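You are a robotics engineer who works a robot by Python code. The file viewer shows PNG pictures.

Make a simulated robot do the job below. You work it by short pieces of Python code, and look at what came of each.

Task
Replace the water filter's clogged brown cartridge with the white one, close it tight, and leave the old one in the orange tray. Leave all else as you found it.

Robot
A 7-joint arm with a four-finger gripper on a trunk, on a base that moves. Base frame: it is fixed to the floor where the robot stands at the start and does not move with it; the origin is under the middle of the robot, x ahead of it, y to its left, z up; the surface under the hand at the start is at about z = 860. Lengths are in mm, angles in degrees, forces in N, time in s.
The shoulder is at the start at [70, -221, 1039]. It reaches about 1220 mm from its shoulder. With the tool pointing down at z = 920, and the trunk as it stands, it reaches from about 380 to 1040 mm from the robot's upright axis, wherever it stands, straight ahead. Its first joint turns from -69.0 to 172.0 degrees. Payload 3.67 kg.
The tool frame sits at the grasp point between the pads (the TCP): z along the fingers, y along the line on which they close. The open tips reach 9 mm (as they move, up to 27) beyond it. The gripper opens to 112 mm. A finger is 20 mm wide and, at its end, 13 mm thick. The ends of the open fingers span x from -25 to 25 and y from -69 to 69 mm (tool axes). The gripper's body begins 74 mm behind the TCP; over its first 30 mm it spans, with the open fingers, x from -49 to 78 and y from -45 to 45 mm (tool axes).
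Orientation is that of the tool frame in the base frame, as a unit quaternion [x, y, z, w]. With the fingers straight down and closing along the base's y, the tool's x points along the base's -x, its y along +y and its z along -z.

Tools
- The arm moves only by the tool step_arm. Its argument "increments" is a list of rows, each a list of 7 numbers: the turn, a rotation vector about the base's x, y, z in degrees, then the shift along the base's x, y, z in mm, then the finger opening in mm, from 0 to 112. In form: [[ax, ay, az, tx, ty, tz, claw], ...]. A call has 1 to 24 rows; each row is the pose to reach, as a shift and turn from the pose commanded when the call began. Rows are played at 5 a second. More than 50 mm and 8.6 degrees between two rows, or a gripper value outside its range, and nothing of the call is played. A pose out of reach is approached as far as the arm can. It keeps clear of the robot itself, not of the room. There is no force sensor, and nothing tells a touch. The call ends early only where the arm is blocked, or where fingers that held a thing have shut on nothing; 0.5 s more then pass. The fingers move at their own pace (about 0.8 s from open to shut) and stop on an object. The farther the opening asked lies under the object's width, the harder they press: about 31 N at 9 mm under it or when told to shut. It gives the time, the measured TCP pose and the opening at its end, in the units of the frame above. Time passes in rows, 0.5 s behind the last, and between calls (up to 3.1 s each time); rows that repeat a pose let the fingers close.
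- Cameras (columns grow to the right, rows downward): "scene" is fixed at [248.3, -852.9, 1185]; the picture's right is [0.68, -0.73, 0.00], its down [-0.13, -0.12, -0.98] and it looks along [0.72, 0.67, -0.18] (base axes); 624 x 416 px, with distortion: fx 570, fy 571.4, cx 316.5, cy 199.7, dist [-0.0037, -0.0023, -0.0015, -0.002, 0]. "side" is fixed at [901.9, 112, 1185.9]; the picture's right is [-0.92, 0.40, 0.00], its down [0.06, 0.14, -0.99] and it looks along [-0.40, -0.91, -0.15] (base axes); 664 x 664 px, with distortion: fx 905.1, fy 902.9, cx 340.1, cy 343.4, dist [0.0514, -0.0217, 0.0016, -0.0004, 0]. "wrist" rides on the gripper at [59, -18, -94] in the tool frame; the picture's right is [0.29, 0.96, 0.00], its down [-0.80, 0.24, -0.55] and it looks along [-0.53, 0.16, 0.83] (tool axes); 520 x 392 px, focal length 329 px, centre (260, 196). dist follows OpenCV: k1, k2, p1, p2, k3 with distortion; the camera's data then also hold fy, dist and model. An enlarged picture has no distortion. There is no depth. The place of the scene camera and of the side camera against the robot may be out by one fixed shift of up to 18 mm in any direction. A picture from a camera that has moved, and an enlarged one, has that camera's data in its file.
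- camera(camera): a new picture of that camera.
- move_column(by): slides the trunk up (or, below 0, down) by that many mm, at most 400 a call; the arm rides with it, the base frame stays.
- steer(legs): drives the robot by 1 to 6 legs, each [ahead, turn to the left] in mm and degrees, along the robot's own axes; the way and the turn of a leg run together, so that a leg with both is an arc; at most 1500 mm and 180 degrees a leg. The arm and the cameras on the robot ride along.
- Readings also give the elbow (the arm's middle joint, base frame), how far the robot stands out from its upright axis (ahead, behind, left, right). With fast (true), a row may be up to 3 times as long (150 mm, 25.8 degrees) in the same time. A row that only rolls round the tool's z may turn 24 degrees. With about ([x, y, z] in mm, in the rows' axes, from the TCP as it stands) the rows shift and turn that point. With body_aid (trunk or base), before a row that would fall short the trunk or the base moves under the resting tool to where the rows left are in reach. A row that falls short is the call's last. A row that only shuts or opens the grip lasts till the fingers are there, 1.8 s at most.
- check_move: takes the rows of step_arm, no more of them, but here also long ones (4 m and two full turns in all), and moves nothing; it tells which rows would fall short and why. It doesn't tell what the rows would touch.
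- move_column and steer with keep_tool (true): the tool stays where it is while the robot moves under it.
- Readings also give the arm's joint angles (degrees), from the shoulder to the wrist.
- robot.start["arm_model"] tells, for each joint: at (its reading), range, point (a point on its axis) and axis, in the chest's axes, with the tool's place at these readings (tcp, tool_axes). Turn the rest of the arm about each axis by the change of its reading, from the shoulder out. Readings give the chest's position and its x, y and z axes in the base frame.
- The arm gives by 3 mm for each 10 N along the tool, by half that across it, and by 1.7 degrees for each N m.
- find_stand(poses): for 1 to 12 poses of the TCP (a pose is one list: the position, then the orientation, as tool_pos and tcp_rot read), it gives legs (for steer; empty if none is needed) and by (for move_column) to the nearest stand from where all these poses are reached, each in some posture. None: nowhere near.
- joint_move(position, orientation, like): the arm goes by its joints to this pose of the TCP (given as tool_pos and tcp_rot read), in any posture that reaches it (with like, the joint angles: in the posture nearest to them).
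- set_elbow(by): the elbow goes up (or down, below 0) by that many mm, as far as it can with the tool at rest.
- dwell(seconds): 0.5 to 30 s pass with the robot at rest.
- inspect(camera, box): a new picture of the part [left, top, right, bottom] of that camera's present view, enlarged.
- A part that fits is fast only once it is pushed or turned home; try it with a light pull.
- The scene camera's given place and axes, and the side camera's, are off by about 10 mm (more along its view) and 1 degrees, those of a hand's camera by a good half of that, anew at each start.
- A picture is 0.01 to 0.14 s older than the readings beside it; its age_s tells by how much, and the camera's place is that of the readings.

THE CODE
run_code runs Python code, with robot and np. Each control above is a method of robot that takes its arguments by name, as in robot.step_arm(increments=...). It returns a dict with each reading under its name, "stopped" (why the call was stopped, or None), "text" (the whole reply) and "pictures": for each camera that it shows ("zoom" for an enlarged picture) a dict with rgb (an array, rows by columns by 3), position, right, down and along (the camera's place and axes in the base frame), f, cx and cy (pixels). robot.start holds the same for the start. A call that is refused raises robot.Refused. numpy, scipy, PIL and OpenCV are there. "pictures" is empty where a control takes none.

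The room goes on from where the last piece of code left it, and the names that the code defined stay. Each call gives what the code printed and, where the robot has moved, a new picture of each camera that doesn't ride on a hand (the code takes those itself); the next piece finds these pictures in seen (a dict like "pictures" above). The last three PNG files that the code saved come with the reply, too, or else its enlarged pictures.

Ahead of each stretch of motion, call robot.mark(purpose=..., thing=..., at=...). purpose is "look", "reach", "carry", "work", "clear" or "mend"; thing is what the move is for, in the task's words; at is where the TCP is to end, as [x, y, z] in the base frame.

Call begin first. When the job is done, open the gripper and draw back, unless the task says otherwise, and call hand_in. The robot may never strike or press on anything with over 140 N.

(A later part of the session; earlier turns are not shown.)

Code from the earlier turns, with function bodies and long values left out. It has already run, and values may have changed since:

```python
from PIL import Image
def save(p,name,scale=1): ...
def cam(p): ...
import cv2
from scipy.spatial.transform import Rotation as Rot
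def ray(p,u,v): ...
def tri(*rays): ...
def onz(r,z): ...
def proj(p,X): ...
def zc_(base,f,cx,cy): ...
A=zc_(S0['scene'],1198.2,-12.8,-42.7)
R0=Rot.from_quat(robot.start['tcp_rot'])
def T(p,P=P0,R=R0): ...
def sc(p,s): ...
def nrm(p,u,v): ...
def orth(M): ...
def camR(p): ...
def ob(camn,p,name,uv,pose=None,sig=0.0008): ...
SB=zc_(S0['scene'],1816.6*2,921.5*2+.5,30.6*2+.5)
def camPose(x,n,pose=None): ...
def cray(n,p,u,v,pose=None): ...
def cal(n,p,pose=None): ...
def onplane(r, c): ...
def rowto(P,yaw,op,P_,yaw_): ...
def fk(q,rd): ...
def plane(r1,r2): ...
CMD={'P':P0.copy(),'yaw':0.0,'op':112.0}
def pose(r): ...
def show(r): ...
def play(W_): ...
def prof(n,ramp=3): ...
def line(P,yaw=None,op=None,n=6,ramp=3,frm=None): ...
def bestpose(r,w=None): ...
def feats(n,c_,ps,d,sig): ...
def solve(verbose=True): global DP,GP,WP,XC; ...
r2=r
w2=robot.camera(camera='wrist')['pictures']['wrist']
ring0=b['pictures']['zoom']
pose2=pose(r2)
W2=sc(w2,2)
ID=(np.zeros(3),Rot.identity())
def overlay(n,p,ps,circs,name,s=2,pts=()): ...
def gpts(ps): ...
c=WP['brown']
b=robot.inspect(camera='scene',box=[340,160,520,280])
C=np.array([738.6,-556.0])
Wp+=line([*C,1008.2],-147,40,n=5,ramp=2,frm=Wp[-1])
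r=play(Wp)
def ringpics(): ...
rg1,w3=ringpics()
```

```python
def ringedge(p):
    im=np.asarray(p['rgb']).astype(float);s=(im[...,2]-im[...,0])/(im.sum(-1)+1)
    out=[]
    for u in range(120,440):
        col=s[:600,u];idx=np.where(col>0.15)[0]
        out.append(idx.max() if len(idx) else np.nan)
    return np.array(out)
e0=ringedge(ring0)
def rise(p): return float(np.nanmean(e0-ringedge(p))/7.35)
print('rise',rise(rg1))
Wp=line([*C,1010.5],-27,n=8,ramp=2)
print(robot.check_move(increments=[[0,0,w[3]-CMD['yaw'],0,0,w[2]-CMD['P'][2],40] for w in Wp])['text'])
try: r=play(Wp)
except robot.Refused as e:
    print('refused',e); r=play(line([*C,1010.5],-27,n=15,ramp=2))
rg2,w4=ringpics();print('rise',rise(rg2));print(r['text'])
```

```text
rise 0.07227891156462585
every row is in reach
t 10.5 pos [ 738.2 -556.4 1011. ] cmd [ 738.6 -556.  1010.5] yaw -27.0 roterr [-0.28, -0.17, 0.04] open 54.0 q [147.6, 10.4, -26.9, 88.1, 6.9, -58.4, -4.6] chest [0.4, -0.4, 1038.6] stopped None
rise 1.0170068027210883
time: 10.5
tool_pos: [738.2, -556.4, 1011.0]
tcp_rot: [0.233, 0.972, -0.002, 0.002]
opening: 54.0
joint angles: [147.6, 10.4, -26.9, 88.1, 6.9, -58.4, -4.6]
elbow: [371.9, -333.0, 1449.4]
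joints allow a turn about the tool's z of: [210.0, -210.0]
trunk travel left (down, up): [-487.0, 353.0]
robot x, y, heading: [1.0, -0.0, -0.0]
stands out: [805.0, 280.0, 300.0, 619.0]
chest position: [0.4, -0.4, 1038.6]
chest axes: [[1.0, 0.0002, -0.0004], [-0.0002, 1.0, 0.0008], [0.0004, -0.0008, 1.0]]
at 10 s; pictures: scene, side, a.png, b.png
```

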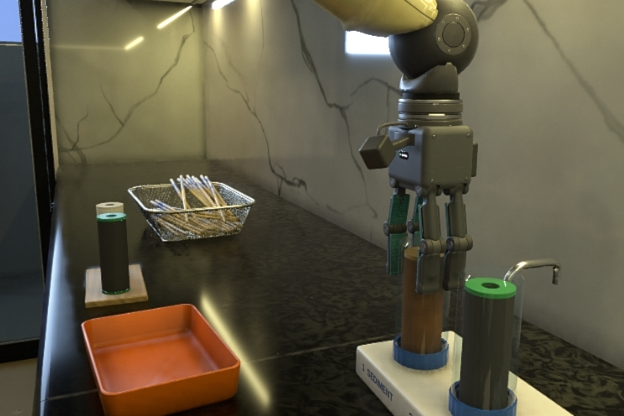

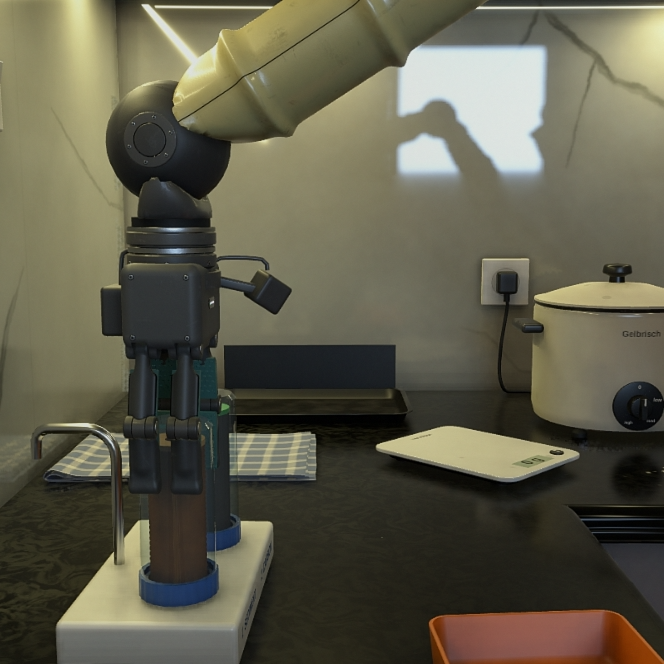

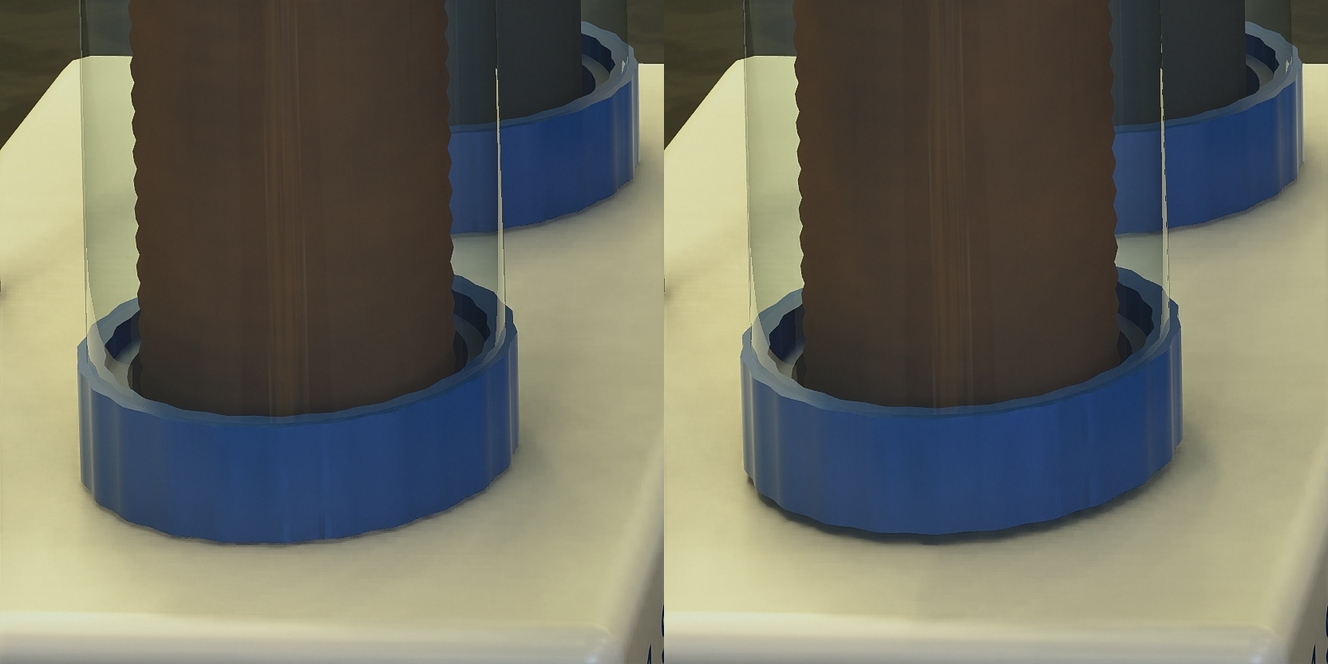

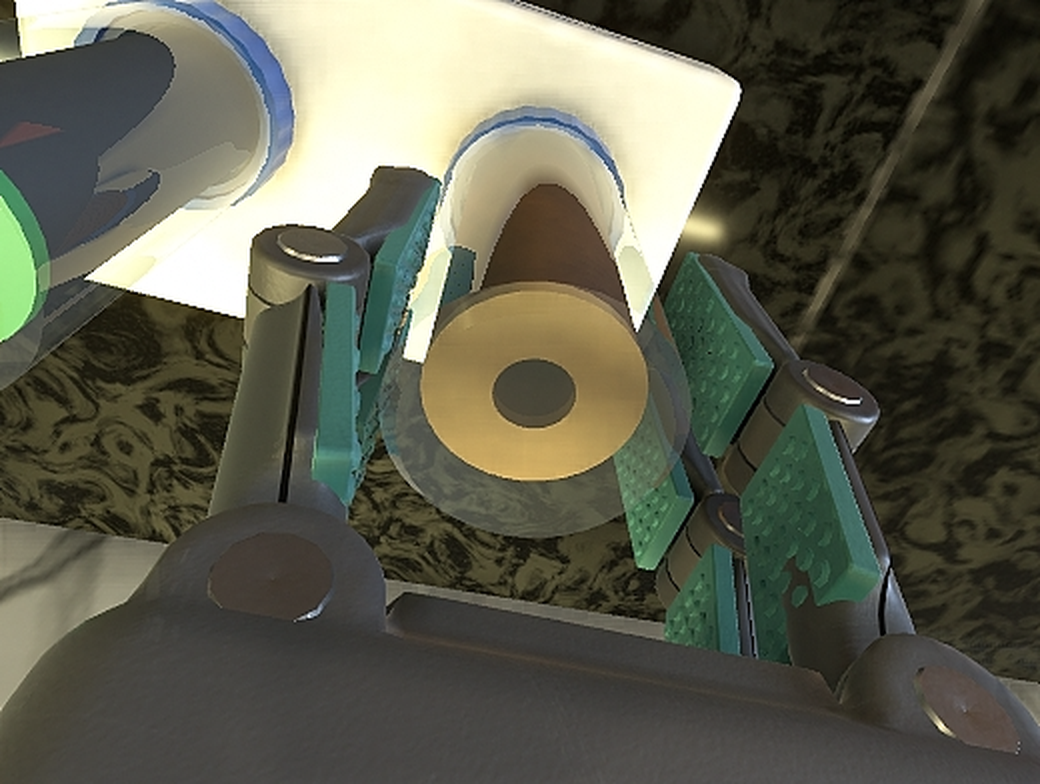

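```python
r=play(line([*C,1013.5],160,n=11,ramp=2))
rg3,w5=ringpics();print('rise',rise(rg3));print(r['text'])
```

```text
t 13.0 pos [ 738.6 -554.8 1012.1] cmd [ 738.6 -556.  1013.5] yaw 160.0 roterr [-0.19, 0.27, 0.08] open 54.0 q [153.1, 43.3, 9.5, 87.8, -45.8, -71.5, -154.6] chest [0.6, -0.4, 1038.7] stopped None
rise 1.5446428571428572
time: 13.0
tool_pos: [738.6, -554.8, 1012.1]
tcp_rot: [0.985, -0.173, -0.002, 0.002]
opening: 54.0
joint angles: [153.1, 43.3, 9.5, 87.8, -45.8, -71.5, -154.6]
elbow: [274.0, -571.1, 1363.2]
joints allow a turn about the tool's z of: [360.0, -20.0]
trunk travel left (down, up): [-487.0, 353.0]
robot x, y, heading: [1.0, -0.0, -0.0]
stands out: [827.0, 280.0, 300.0, 661.0]
chest position: [0.6, -0.4, 1038.7]
chest axes: [[1.0, 0.0, -0.0006], [0.0, 1.0, 0.0008], [0.0006, -0.0008, 1.0]]
at 13 s; pictures: scene, side, a.png, b.png
```

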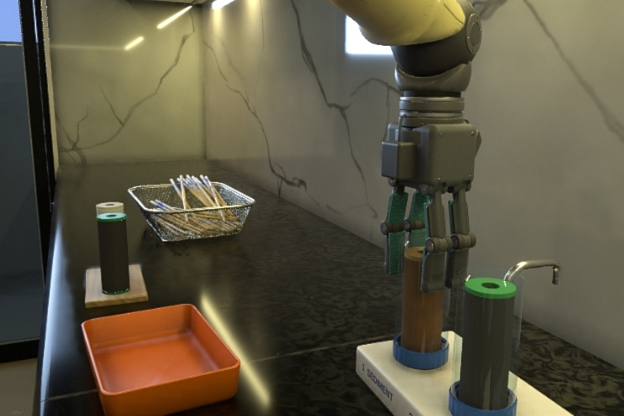

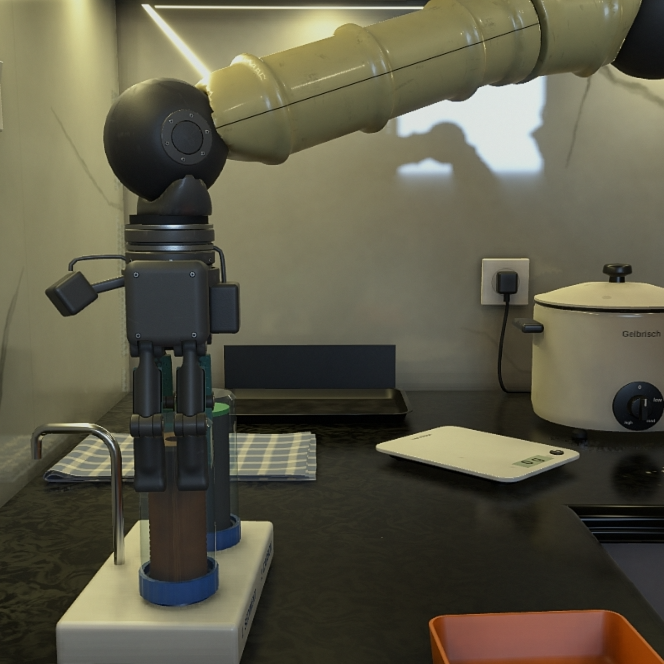

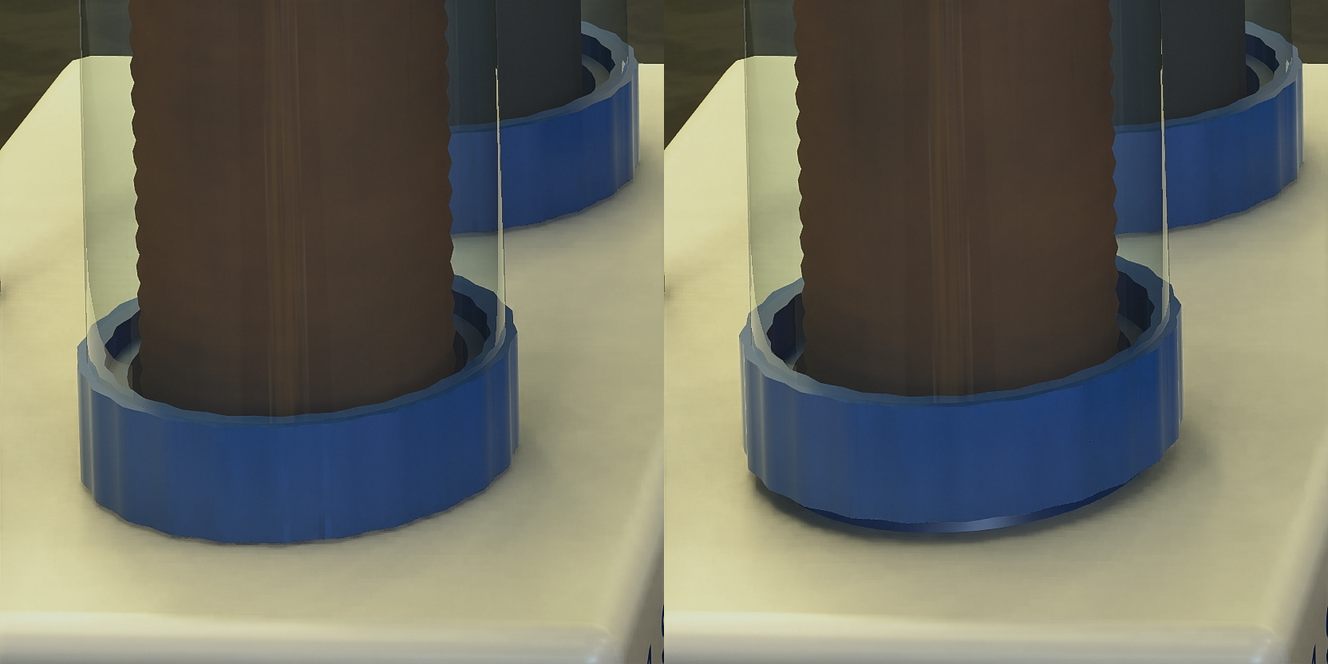

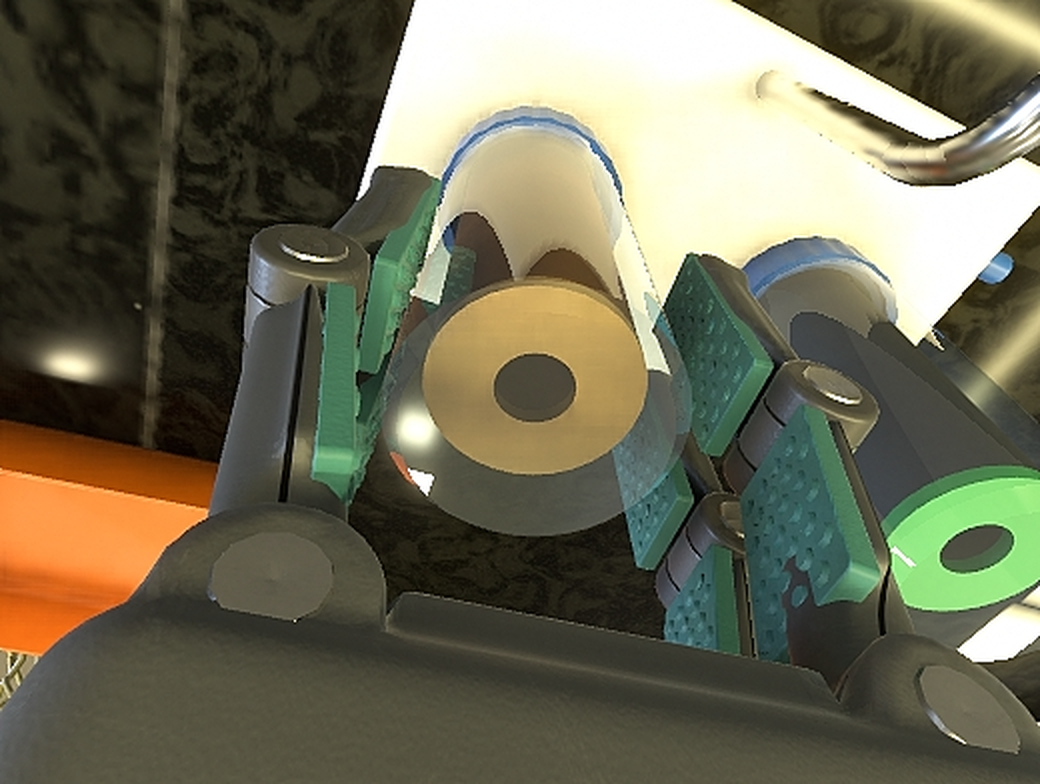

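```python
def ringtop(p):
    im=np.asarray(p['rgb']).astype(float);s=(im[...,2]-im[...,0])/(im.sum(-1)+1)
    out=[]
    for u in range(200,400):
        idx=np.where(s[:600,u]>0.08)[0]
        out.append(idx.min() if len(idx) else np.nan)
    return np.array(out)
t0=ringtop(ring0)
cs=cal('side',ring0);pxmm=(proj(cs,[745,-528,912])-proj(cs,[745,-528,913]))[0,1];print(pxmm)
def rise(p): return float(np.nanmean(t0-ringtop(p))/pxmm)
print([rise(p) for p in(rg1,rg2,rg3)])
save(robot.inspect(camera='wrist',box=[420,90,520,190])['pictures']['zoom'],'c.png',1.5)
```

```text
7.234903998784148
[0.20110840451297185, 1.2080326154249994, 2.756774658426958]
at 13 s; pictures: c.png
```

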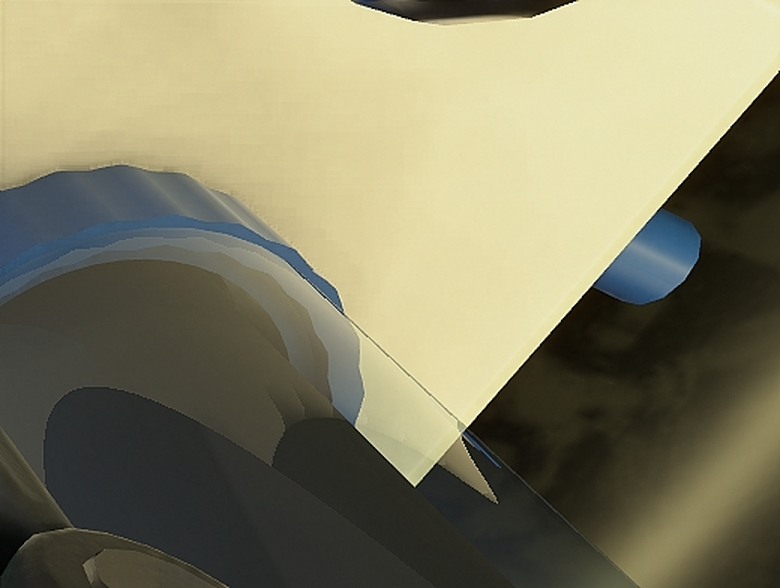

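```python
robot.mark(purpose='work',thing="unscrew the water filter's bowl (regrip, second stroke)",at=[*C,1015])
def grip(op):
    return [np.r_[CMD['P'],CMD['yaw'],op]]
Wp=grip(70);Wp+=line([*C,1010.8],-130,n=15,ramp=2,frm=Wp[-1])
r=play(Wp)
Wp=grip(40);Wp+=line([*C,1014.8],-5,n=8,ramp=2,frm=Wp[-1])
r=play(Wp)
rg4,w6=ringpics();print('rise',rise(rg4),'thread would give',2.757+125/120)
```

```text
t 17.0 pos [ 738.  -555.  1010.8] cmd [ 738.6 -556.  1010.8] yaw -130.0 roterr [-0.21, -0.1, -0.05] open 70.1 q [136.4, -4.4, -47.2, 87.9, 36.5, -66.3, 77.3] chest [0.1, -0.0, 1038.7] stopped None
t 19.4 pos [ 738.2 -555.7 1012.4] cmd [ 738.6 -556.  1014.8] yaw -5.0 roterr [-0.34, 0.01, 0.41] open 54.1 q [149.4, 14.0, -22.7, 87.9, -0.3, -58.5, -21.7] chest [0.3, -0.4, 1038.5] stopped None
rise 3.817604214878545 thread would give 3.7986666666666666
at 19 s; pictures: scene, side, a.png, b.png
```

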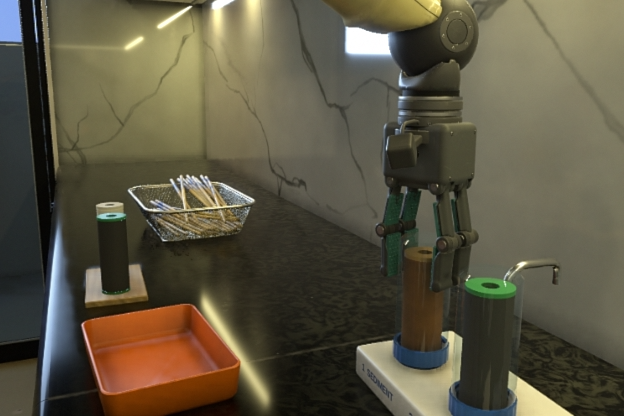

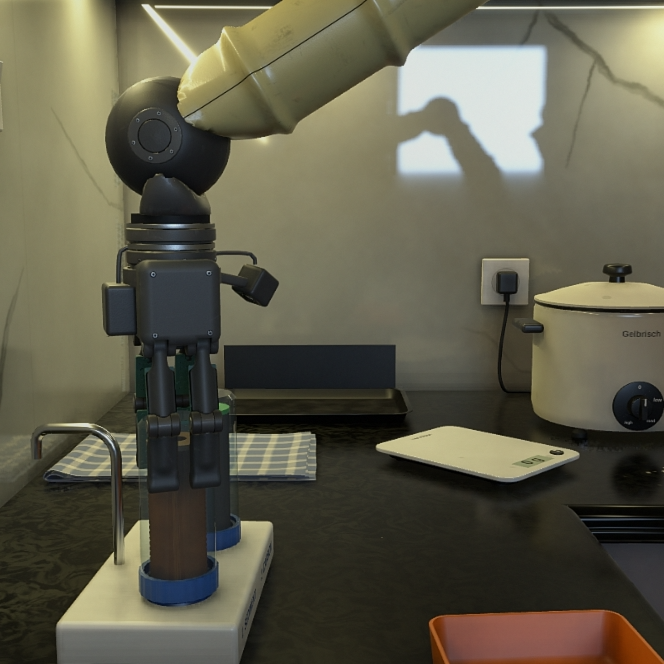

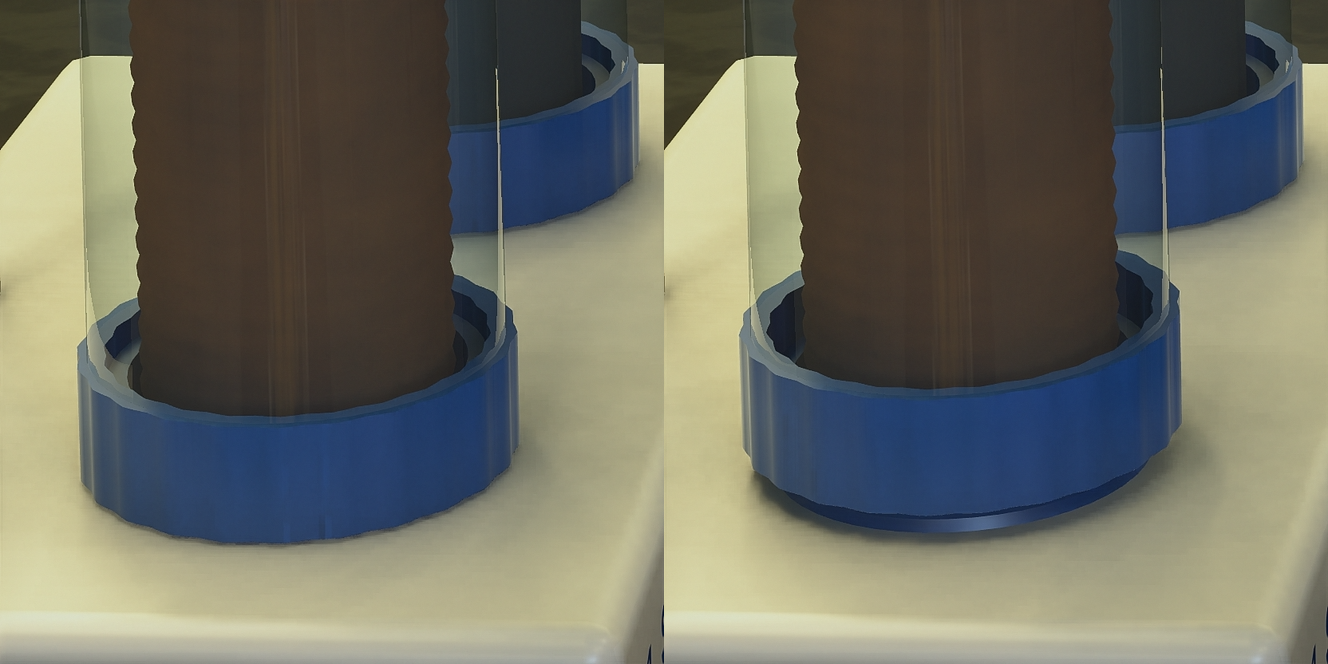

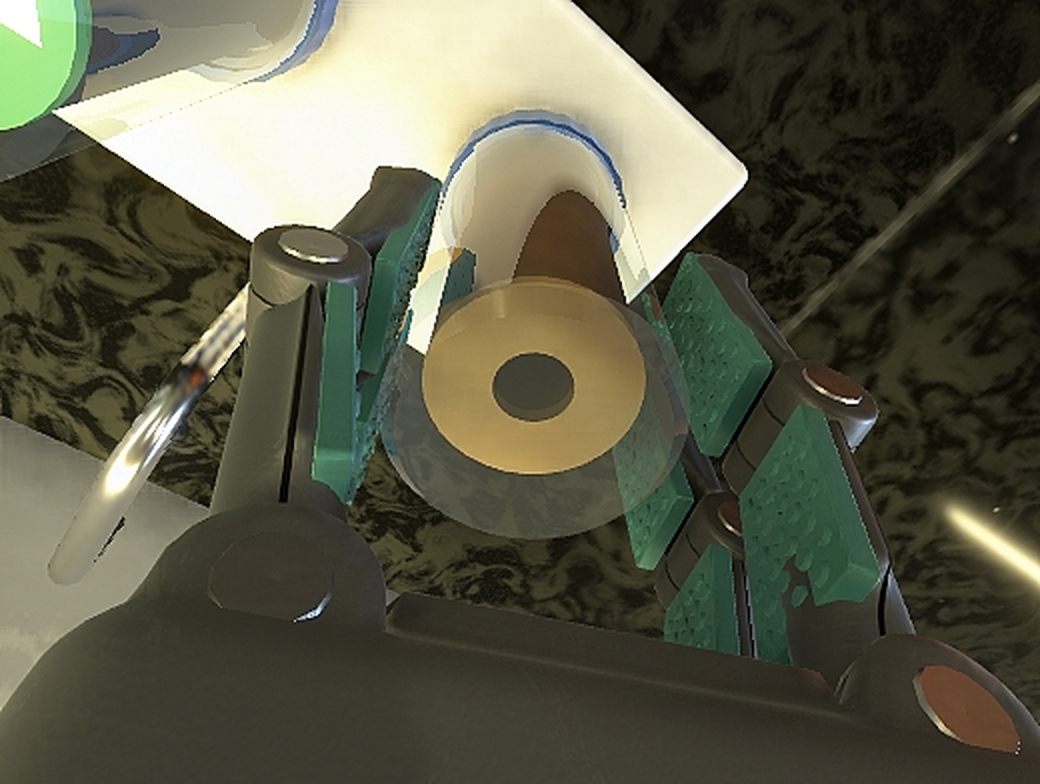

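```python
r=play(line([*C,1015.8],95,n=6,ramp=2))
rg5,w7=ringpics();h=rise(rg5);print('rise',h,'thread would give',2.757+225/120)
if h<2.757+225/120+.7:
    r=play(line([*C,1016.5],170,n=5,ramp=2))
    rg6,w8=ringpics();h=rise(rg6);print('rise',h,'thread would give',2.757+300/120)
```

```text
t 21.0 pos [ 738.7 -555.6 1013.9] cmd [ 738.6 -556.  1015.8] yaw 95.0 roterr [0.01, -0.16, 0.27] open 54.1 q [154.1, 32.8, -2.9, 87.8, -31.1, -64.2, -99.1] chest [0.3, -0.7, 1038.7] stopped None
rise 4.617200173715344 thread would give 4.632
t 22.3 pos [ 739.7 -554.4 1015.6] cmd [ 738.6 -556.  1016.5] yaw 170.0 roterr [-0.08, 0.35, 0.24] open 54.1 q [152.7, 44.3, 11.1, 87.4, -47.2, -72.8, -163.8] chest [0.5, -0.6, 1038.7] stopped None
rise 5.250242436718375 thread would give 5.257
at 22 s; pictures: scene, side, a.png, b.png
```

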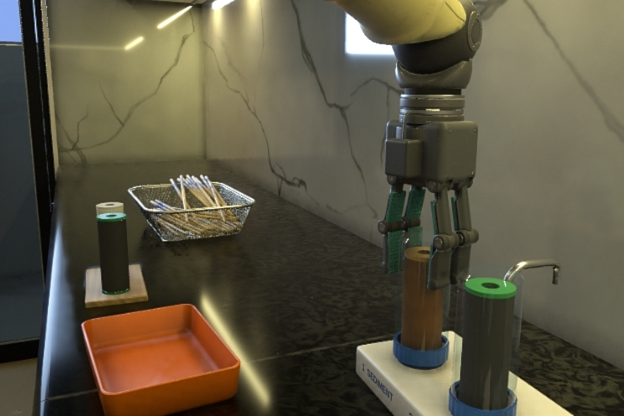

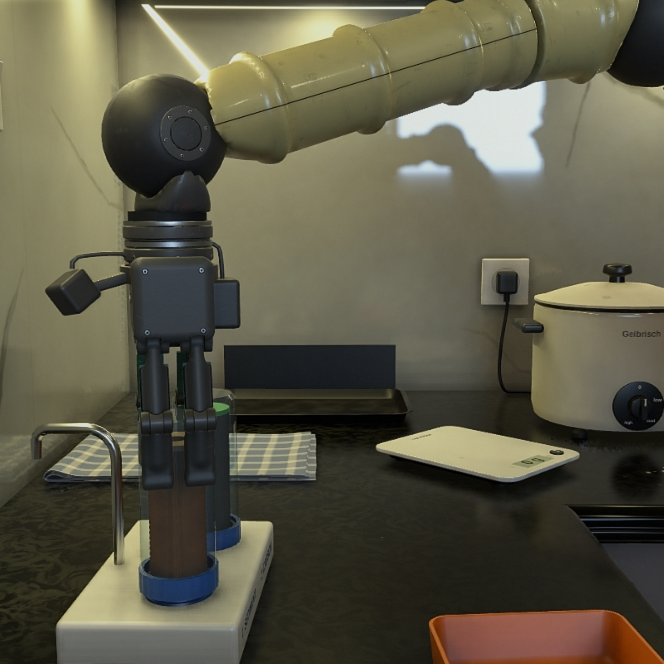

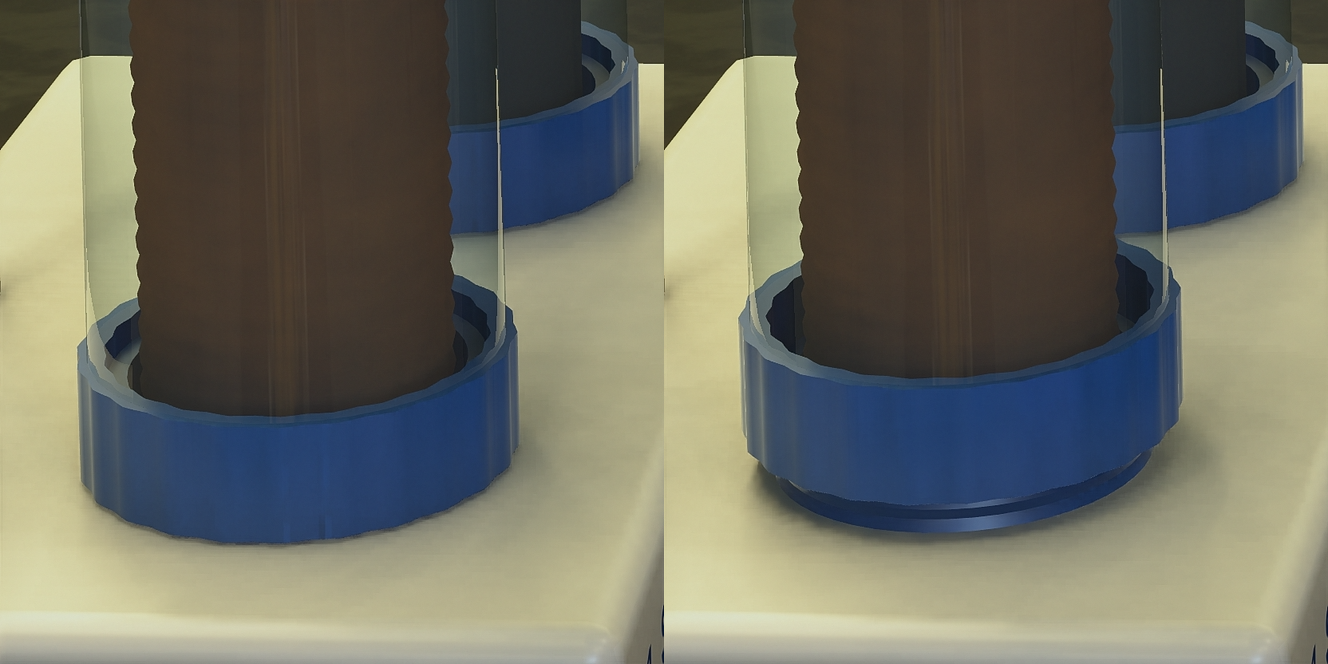

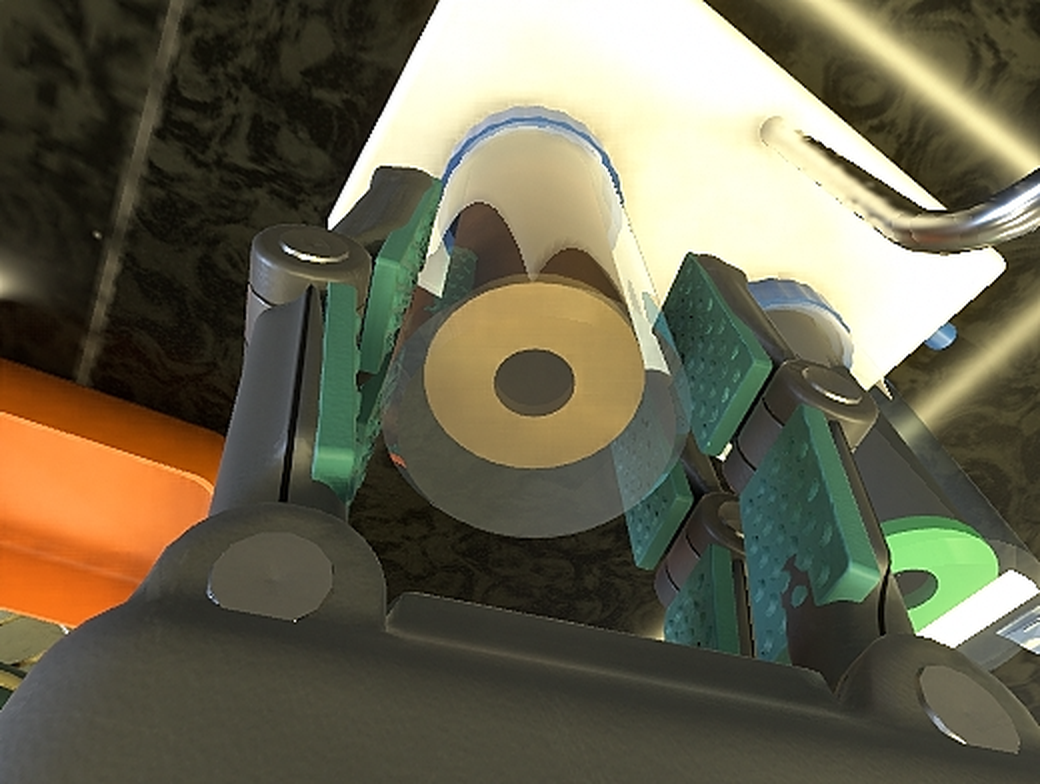

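```python
robot.mark(purpose='work',thing="unscrew the water filter's bowl (regrip, third stroke)",at=[*C,1018])
Wp=grip(70);Wp+=line([*C,1013.2],-150,n=16,ramp=2,frm=Wp[-1])
r=play(Wp)
h0=5.25
Wp=grip(40);Wp+=line([*C,1013.2+3+110/120],-40,n=7,ramp=2,frm=Wp[-1])
r=play(Wp)
rg,w=ringpics();h=rise(rg);print('rise',h,'thread would give',h0+110/120)
for yw in (65,170):
    if h>h0+(CMD['yaw']+150)/120+.7 or r['stopped']: break
    r=play(line([*C,1016.2+(yw+150)/120],yw,n=6,ramp=2))
    rg,w=ringpics();h=rise(rg);print('rise',h,'thread would give',h0+(yw+150)/120)
```

```text
t 26.4 pos [ 739.  -554.  1013.9] cmd [ 738.6 -556.  1013.2] yaw -150.0 roterr [0.08, 0.14, -0.34] open 69.8 q [134.0, -6.3, -51.0, 87.6, 40.5, -68.8, 94.9] chest [0.1, -0.0, 1038.8] stopped None
t 28.6 pos [ 737.9 -555.2 1015. ] cmd [ 738.6 -556.  1017.1] yaw -40.0 roterr [-0.18, 0.19, 0.48] open 54.9 q [146.5, 8.1, -29.5, 87.7, 11.0, -59.6, 4.9] chest [0.8, -0.9, 1038.8] stopped None
rise 6.159031274981461 thread would give 6.166666666666667
t 30.1 pos [ 738.1 -556.4 1015.8] cmd [ 738.6 -556.  1018. ] yaw 65.0 roterr [0.12, -0.19, 0.09] open 54.9 q [153.6, 27.5, -8.6, 87.8, -22.8, -61.7, -74.8] chest [0.7, -1.4, 1038.9] stopped None
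rise 7.031192122044589 thread would give 7.041666666666667
t 31.6 pos [ 739.5 -556.  1017.8] cmd [ 738.6 -556.  1018.9] yaw 170.0 roterr [-0.21, 0.25, 0.13] open 54.9 q [153.0, 44.4, 11.2, 87.6, -47.5, -72.9, -163.4] chest [1.0, -1.2, 1038.9] stopped None
rise 7.916483758405816 thread would give 7.916666666666666
at 32 s; pictures: scene, side, a.png, b.png
```

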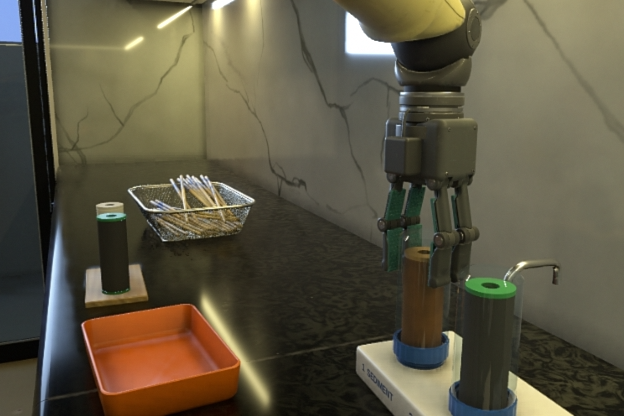

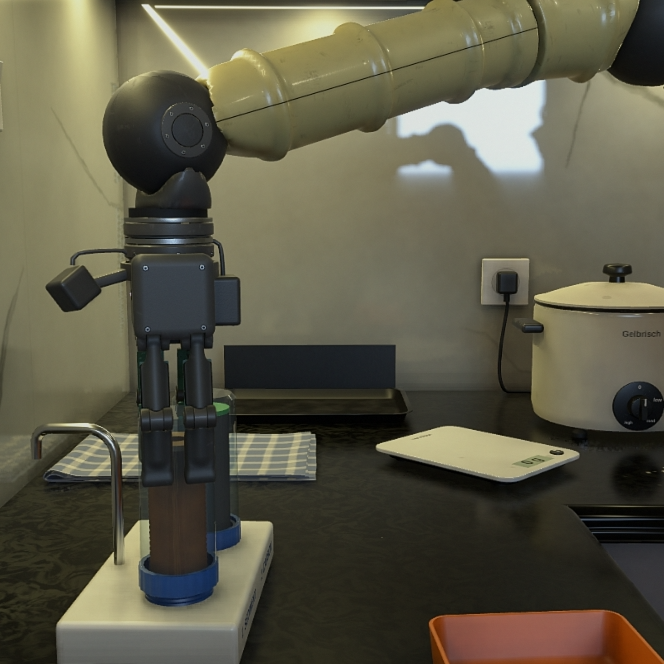

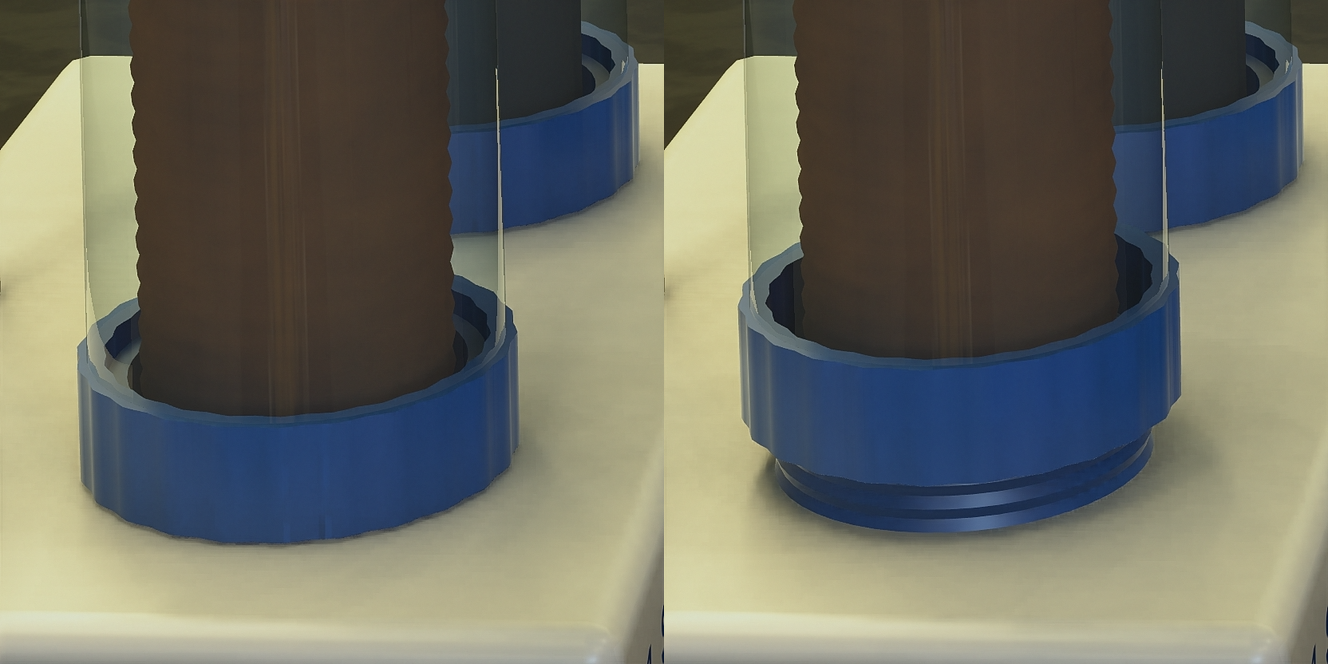

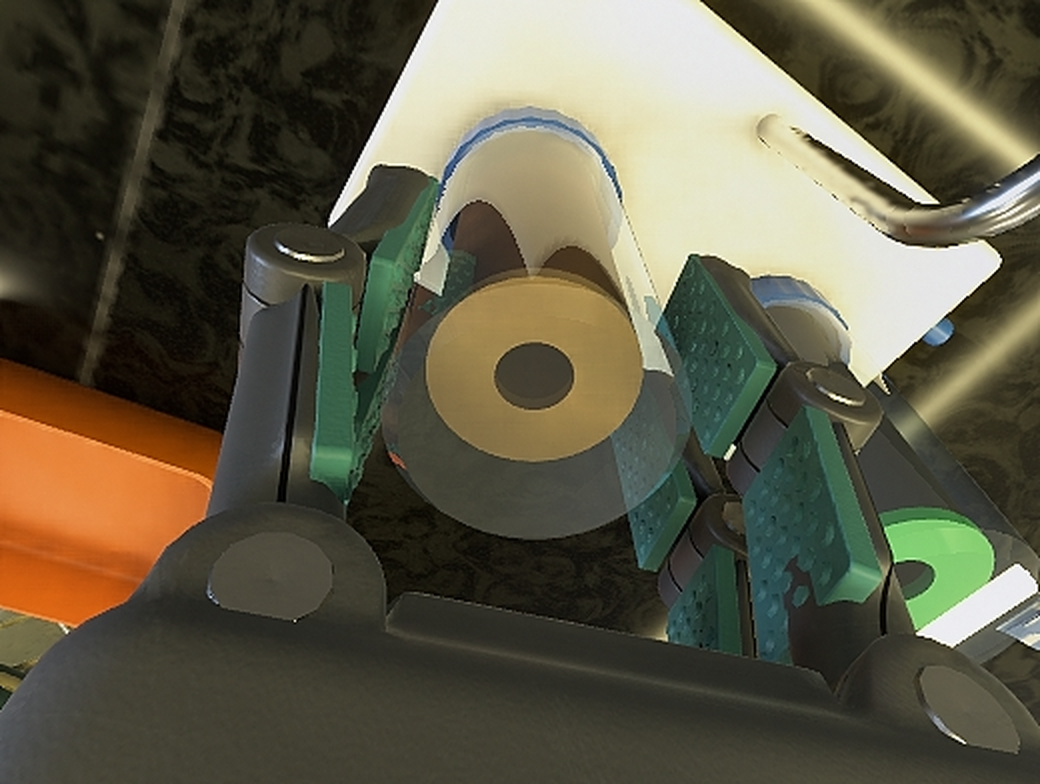

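```python
def stroke(h0,stops=(-45,65,170)):
    Wp=grip(70);Wp+=line([*C,1008+h0],-180,n=17,ramp=2,frm=Wp[-1])
    r=play(Wp)
    if r['stopped']: return
    first=True
    for yw in stops:
        Wp=grip(40) if first else []
        Wp+=line([*C,1011+h0+(yw+180)/120],yw,n=int(np.ceil((yw-CMD['yaw'])/22.5))+1,ramp=2,frm=np.r_[CMD['P'],CMD['yaw'],40]);first=False
        r=play(Wp)
        rg,w=ringpics();h=rise(rg);print('rise',h,'thread would give',h0+(yw+180)/120)
        if abs(h-h0-(yw+180)/120)>.4 or r['stopped']: break
    return r
robot.mark(purpose='work',thing="unscrew the water filter's bowl (regrip, fourth stroke)",at=[*C,1021])
r=stroke(7.916)
```

```text
t 36.0 pos [ 739.2 -556.3 1016.3] cmd [ 738.6 -556.  1015.9] yaw -180.0 roterr [-0.0, 0.23, -0.0] open 70.0 q [130.6, -8.9, -56.3, 87.4, 46.0, -72.2, 121.3] chest [0.3, -0.6, 1038.9] stopped None
t 39.2 pos [ 738.9 -555.5 1020.6] cmd [ 738.6 -556.  1020. ] yaw -45.0 roterr [-0.21, 0.09, -0.03] open 53.5 q [146.5, 7.5, -30.2, 87.6, 11.9, -60.2, 9.7] chest [0.5, -0.7, 1038.5] stopped None
rise 10.915141377587208 thread would give 9.041
at 39 s; pictures: scene, side, a.png, b.png
```

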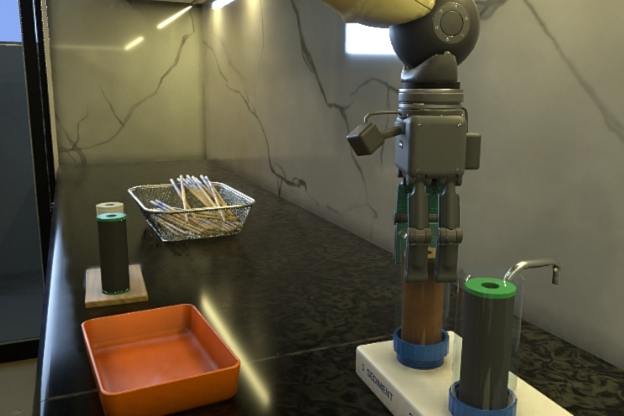

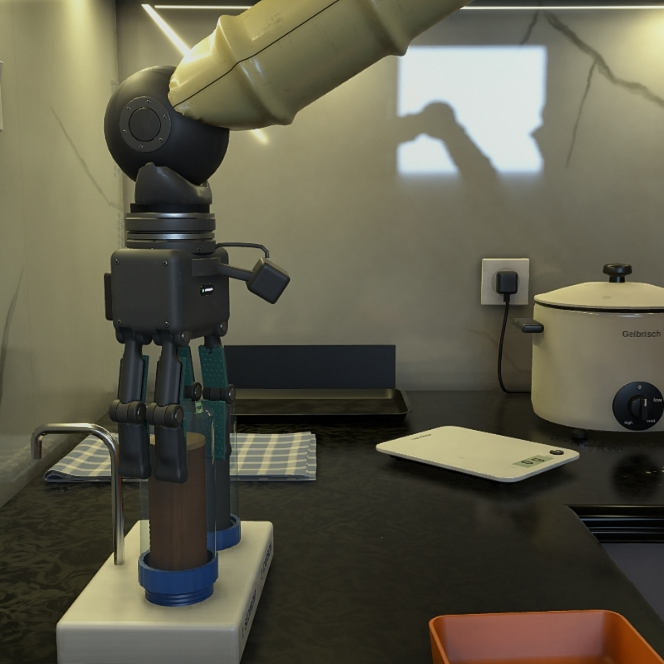

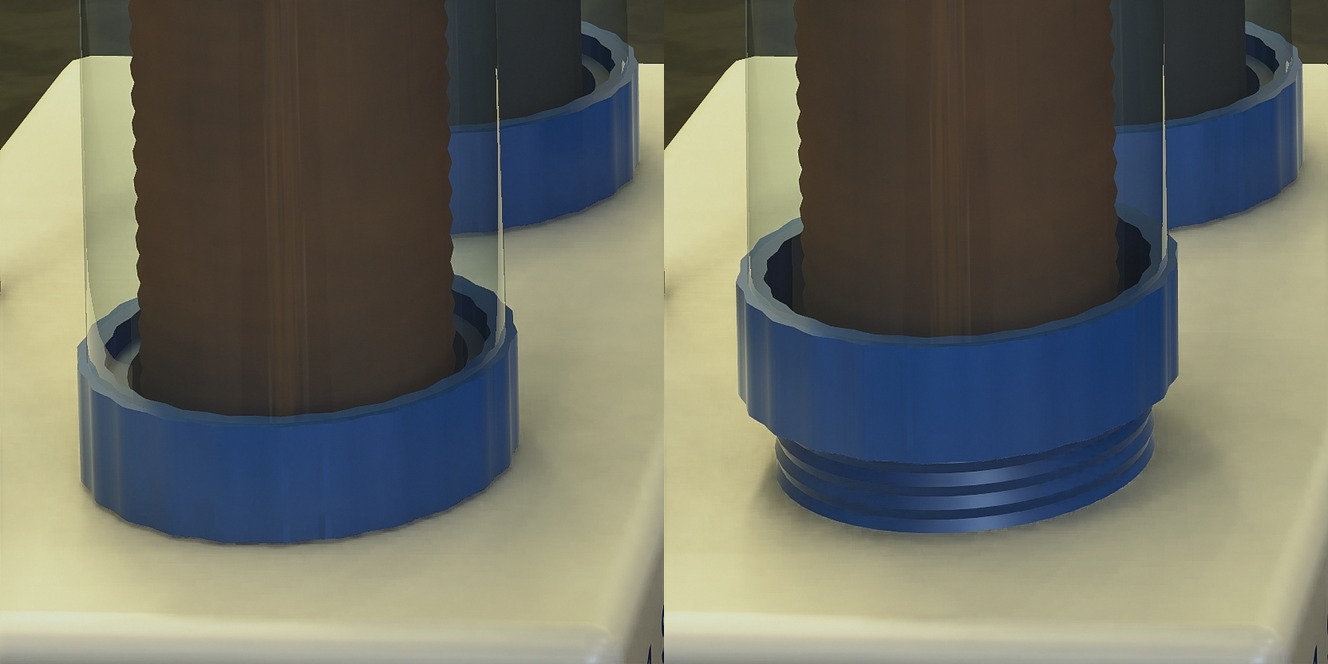

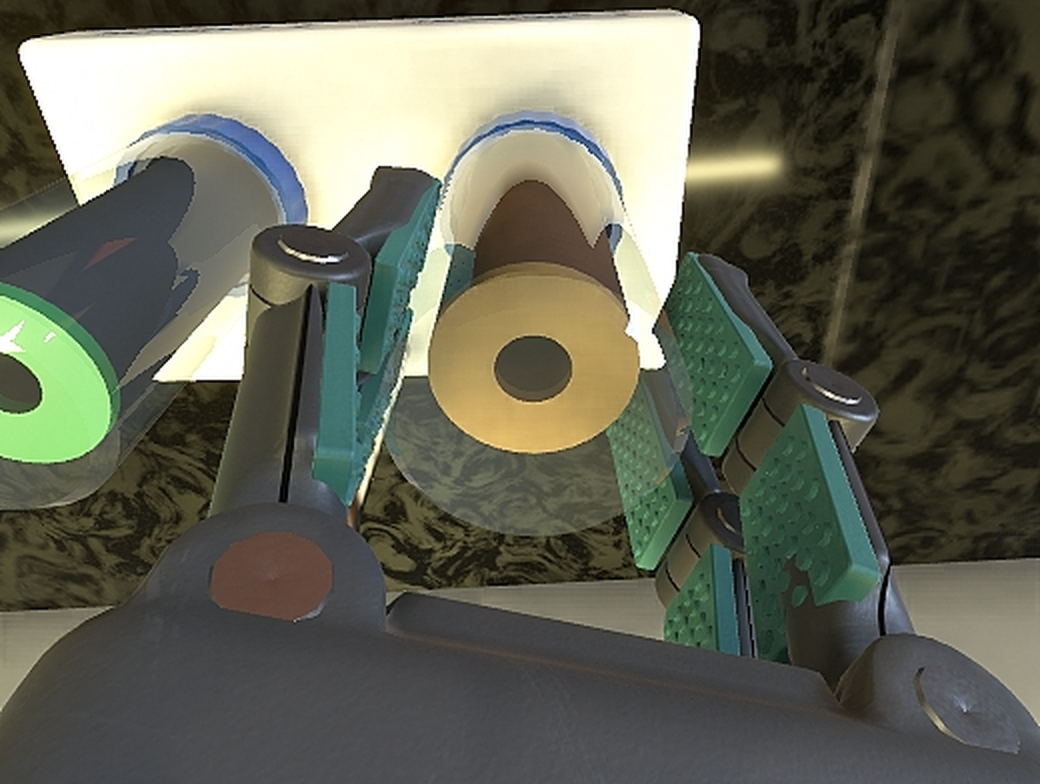

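```python
def cpose(P=None,yaw=None):
    return (np.array(CMD['P'] if P is None else P,float),Rot.from_euler('z',CMD['yaw'] if yaw is None else yaw,degrees=True)*R0)
print('board bottom',onplane(cray('scene',SB,373,750),WP['boardL']),onplane(cray('scene',SB,771,703),WP['boardR']))
print('base bottom',onplane(cray('scene',A,72,321),WP['cornerFL']),onplane(cray('scene',A,75,265),WP['cornerFL']))
def ortho(n,p,ps,z,xs,ys):
    X,Y=np.meshgrid(xs,ys);uv=proj(cal(n,p,ps),np.c_[X.ravel(),Y.ravel(),np.full(X.size,z)]).astype(np.float32)
    return cv2.remap(np.asarray(p['rgb']).astype(np.uint8),uv[:,0].reshape(X.shape),uv[:,1].reshape(X.shape),cv2.INTER_LINEAR)
c=WP['brown']
overlay('side',ring0,None,[([c[0],c[1],896.5],29.3),([c[0],c[1],913],29.3)],'a.png',1.5)
pf=robot.inspect(camera='side',box=[200,400,464,664])['pictures']['zoom']
overlay('side',pf,None,[([585,-560,862],29.3)],'b.png',1.5)
print(robot.check_move(increments=[[0,0,0,0,0,122,40],[0,0,0,-153,-4,122,40],[0,0,0,-153,-4,-46,40]])['text'])
```

```text
board bottom [ -0.7 862.6] [  0.1 862.5]
base bottom [ -0.9 862.8] [  0.1 895.6]
every row is in reach
at 39 s; pictures: scene, side, a.png, b.png
```

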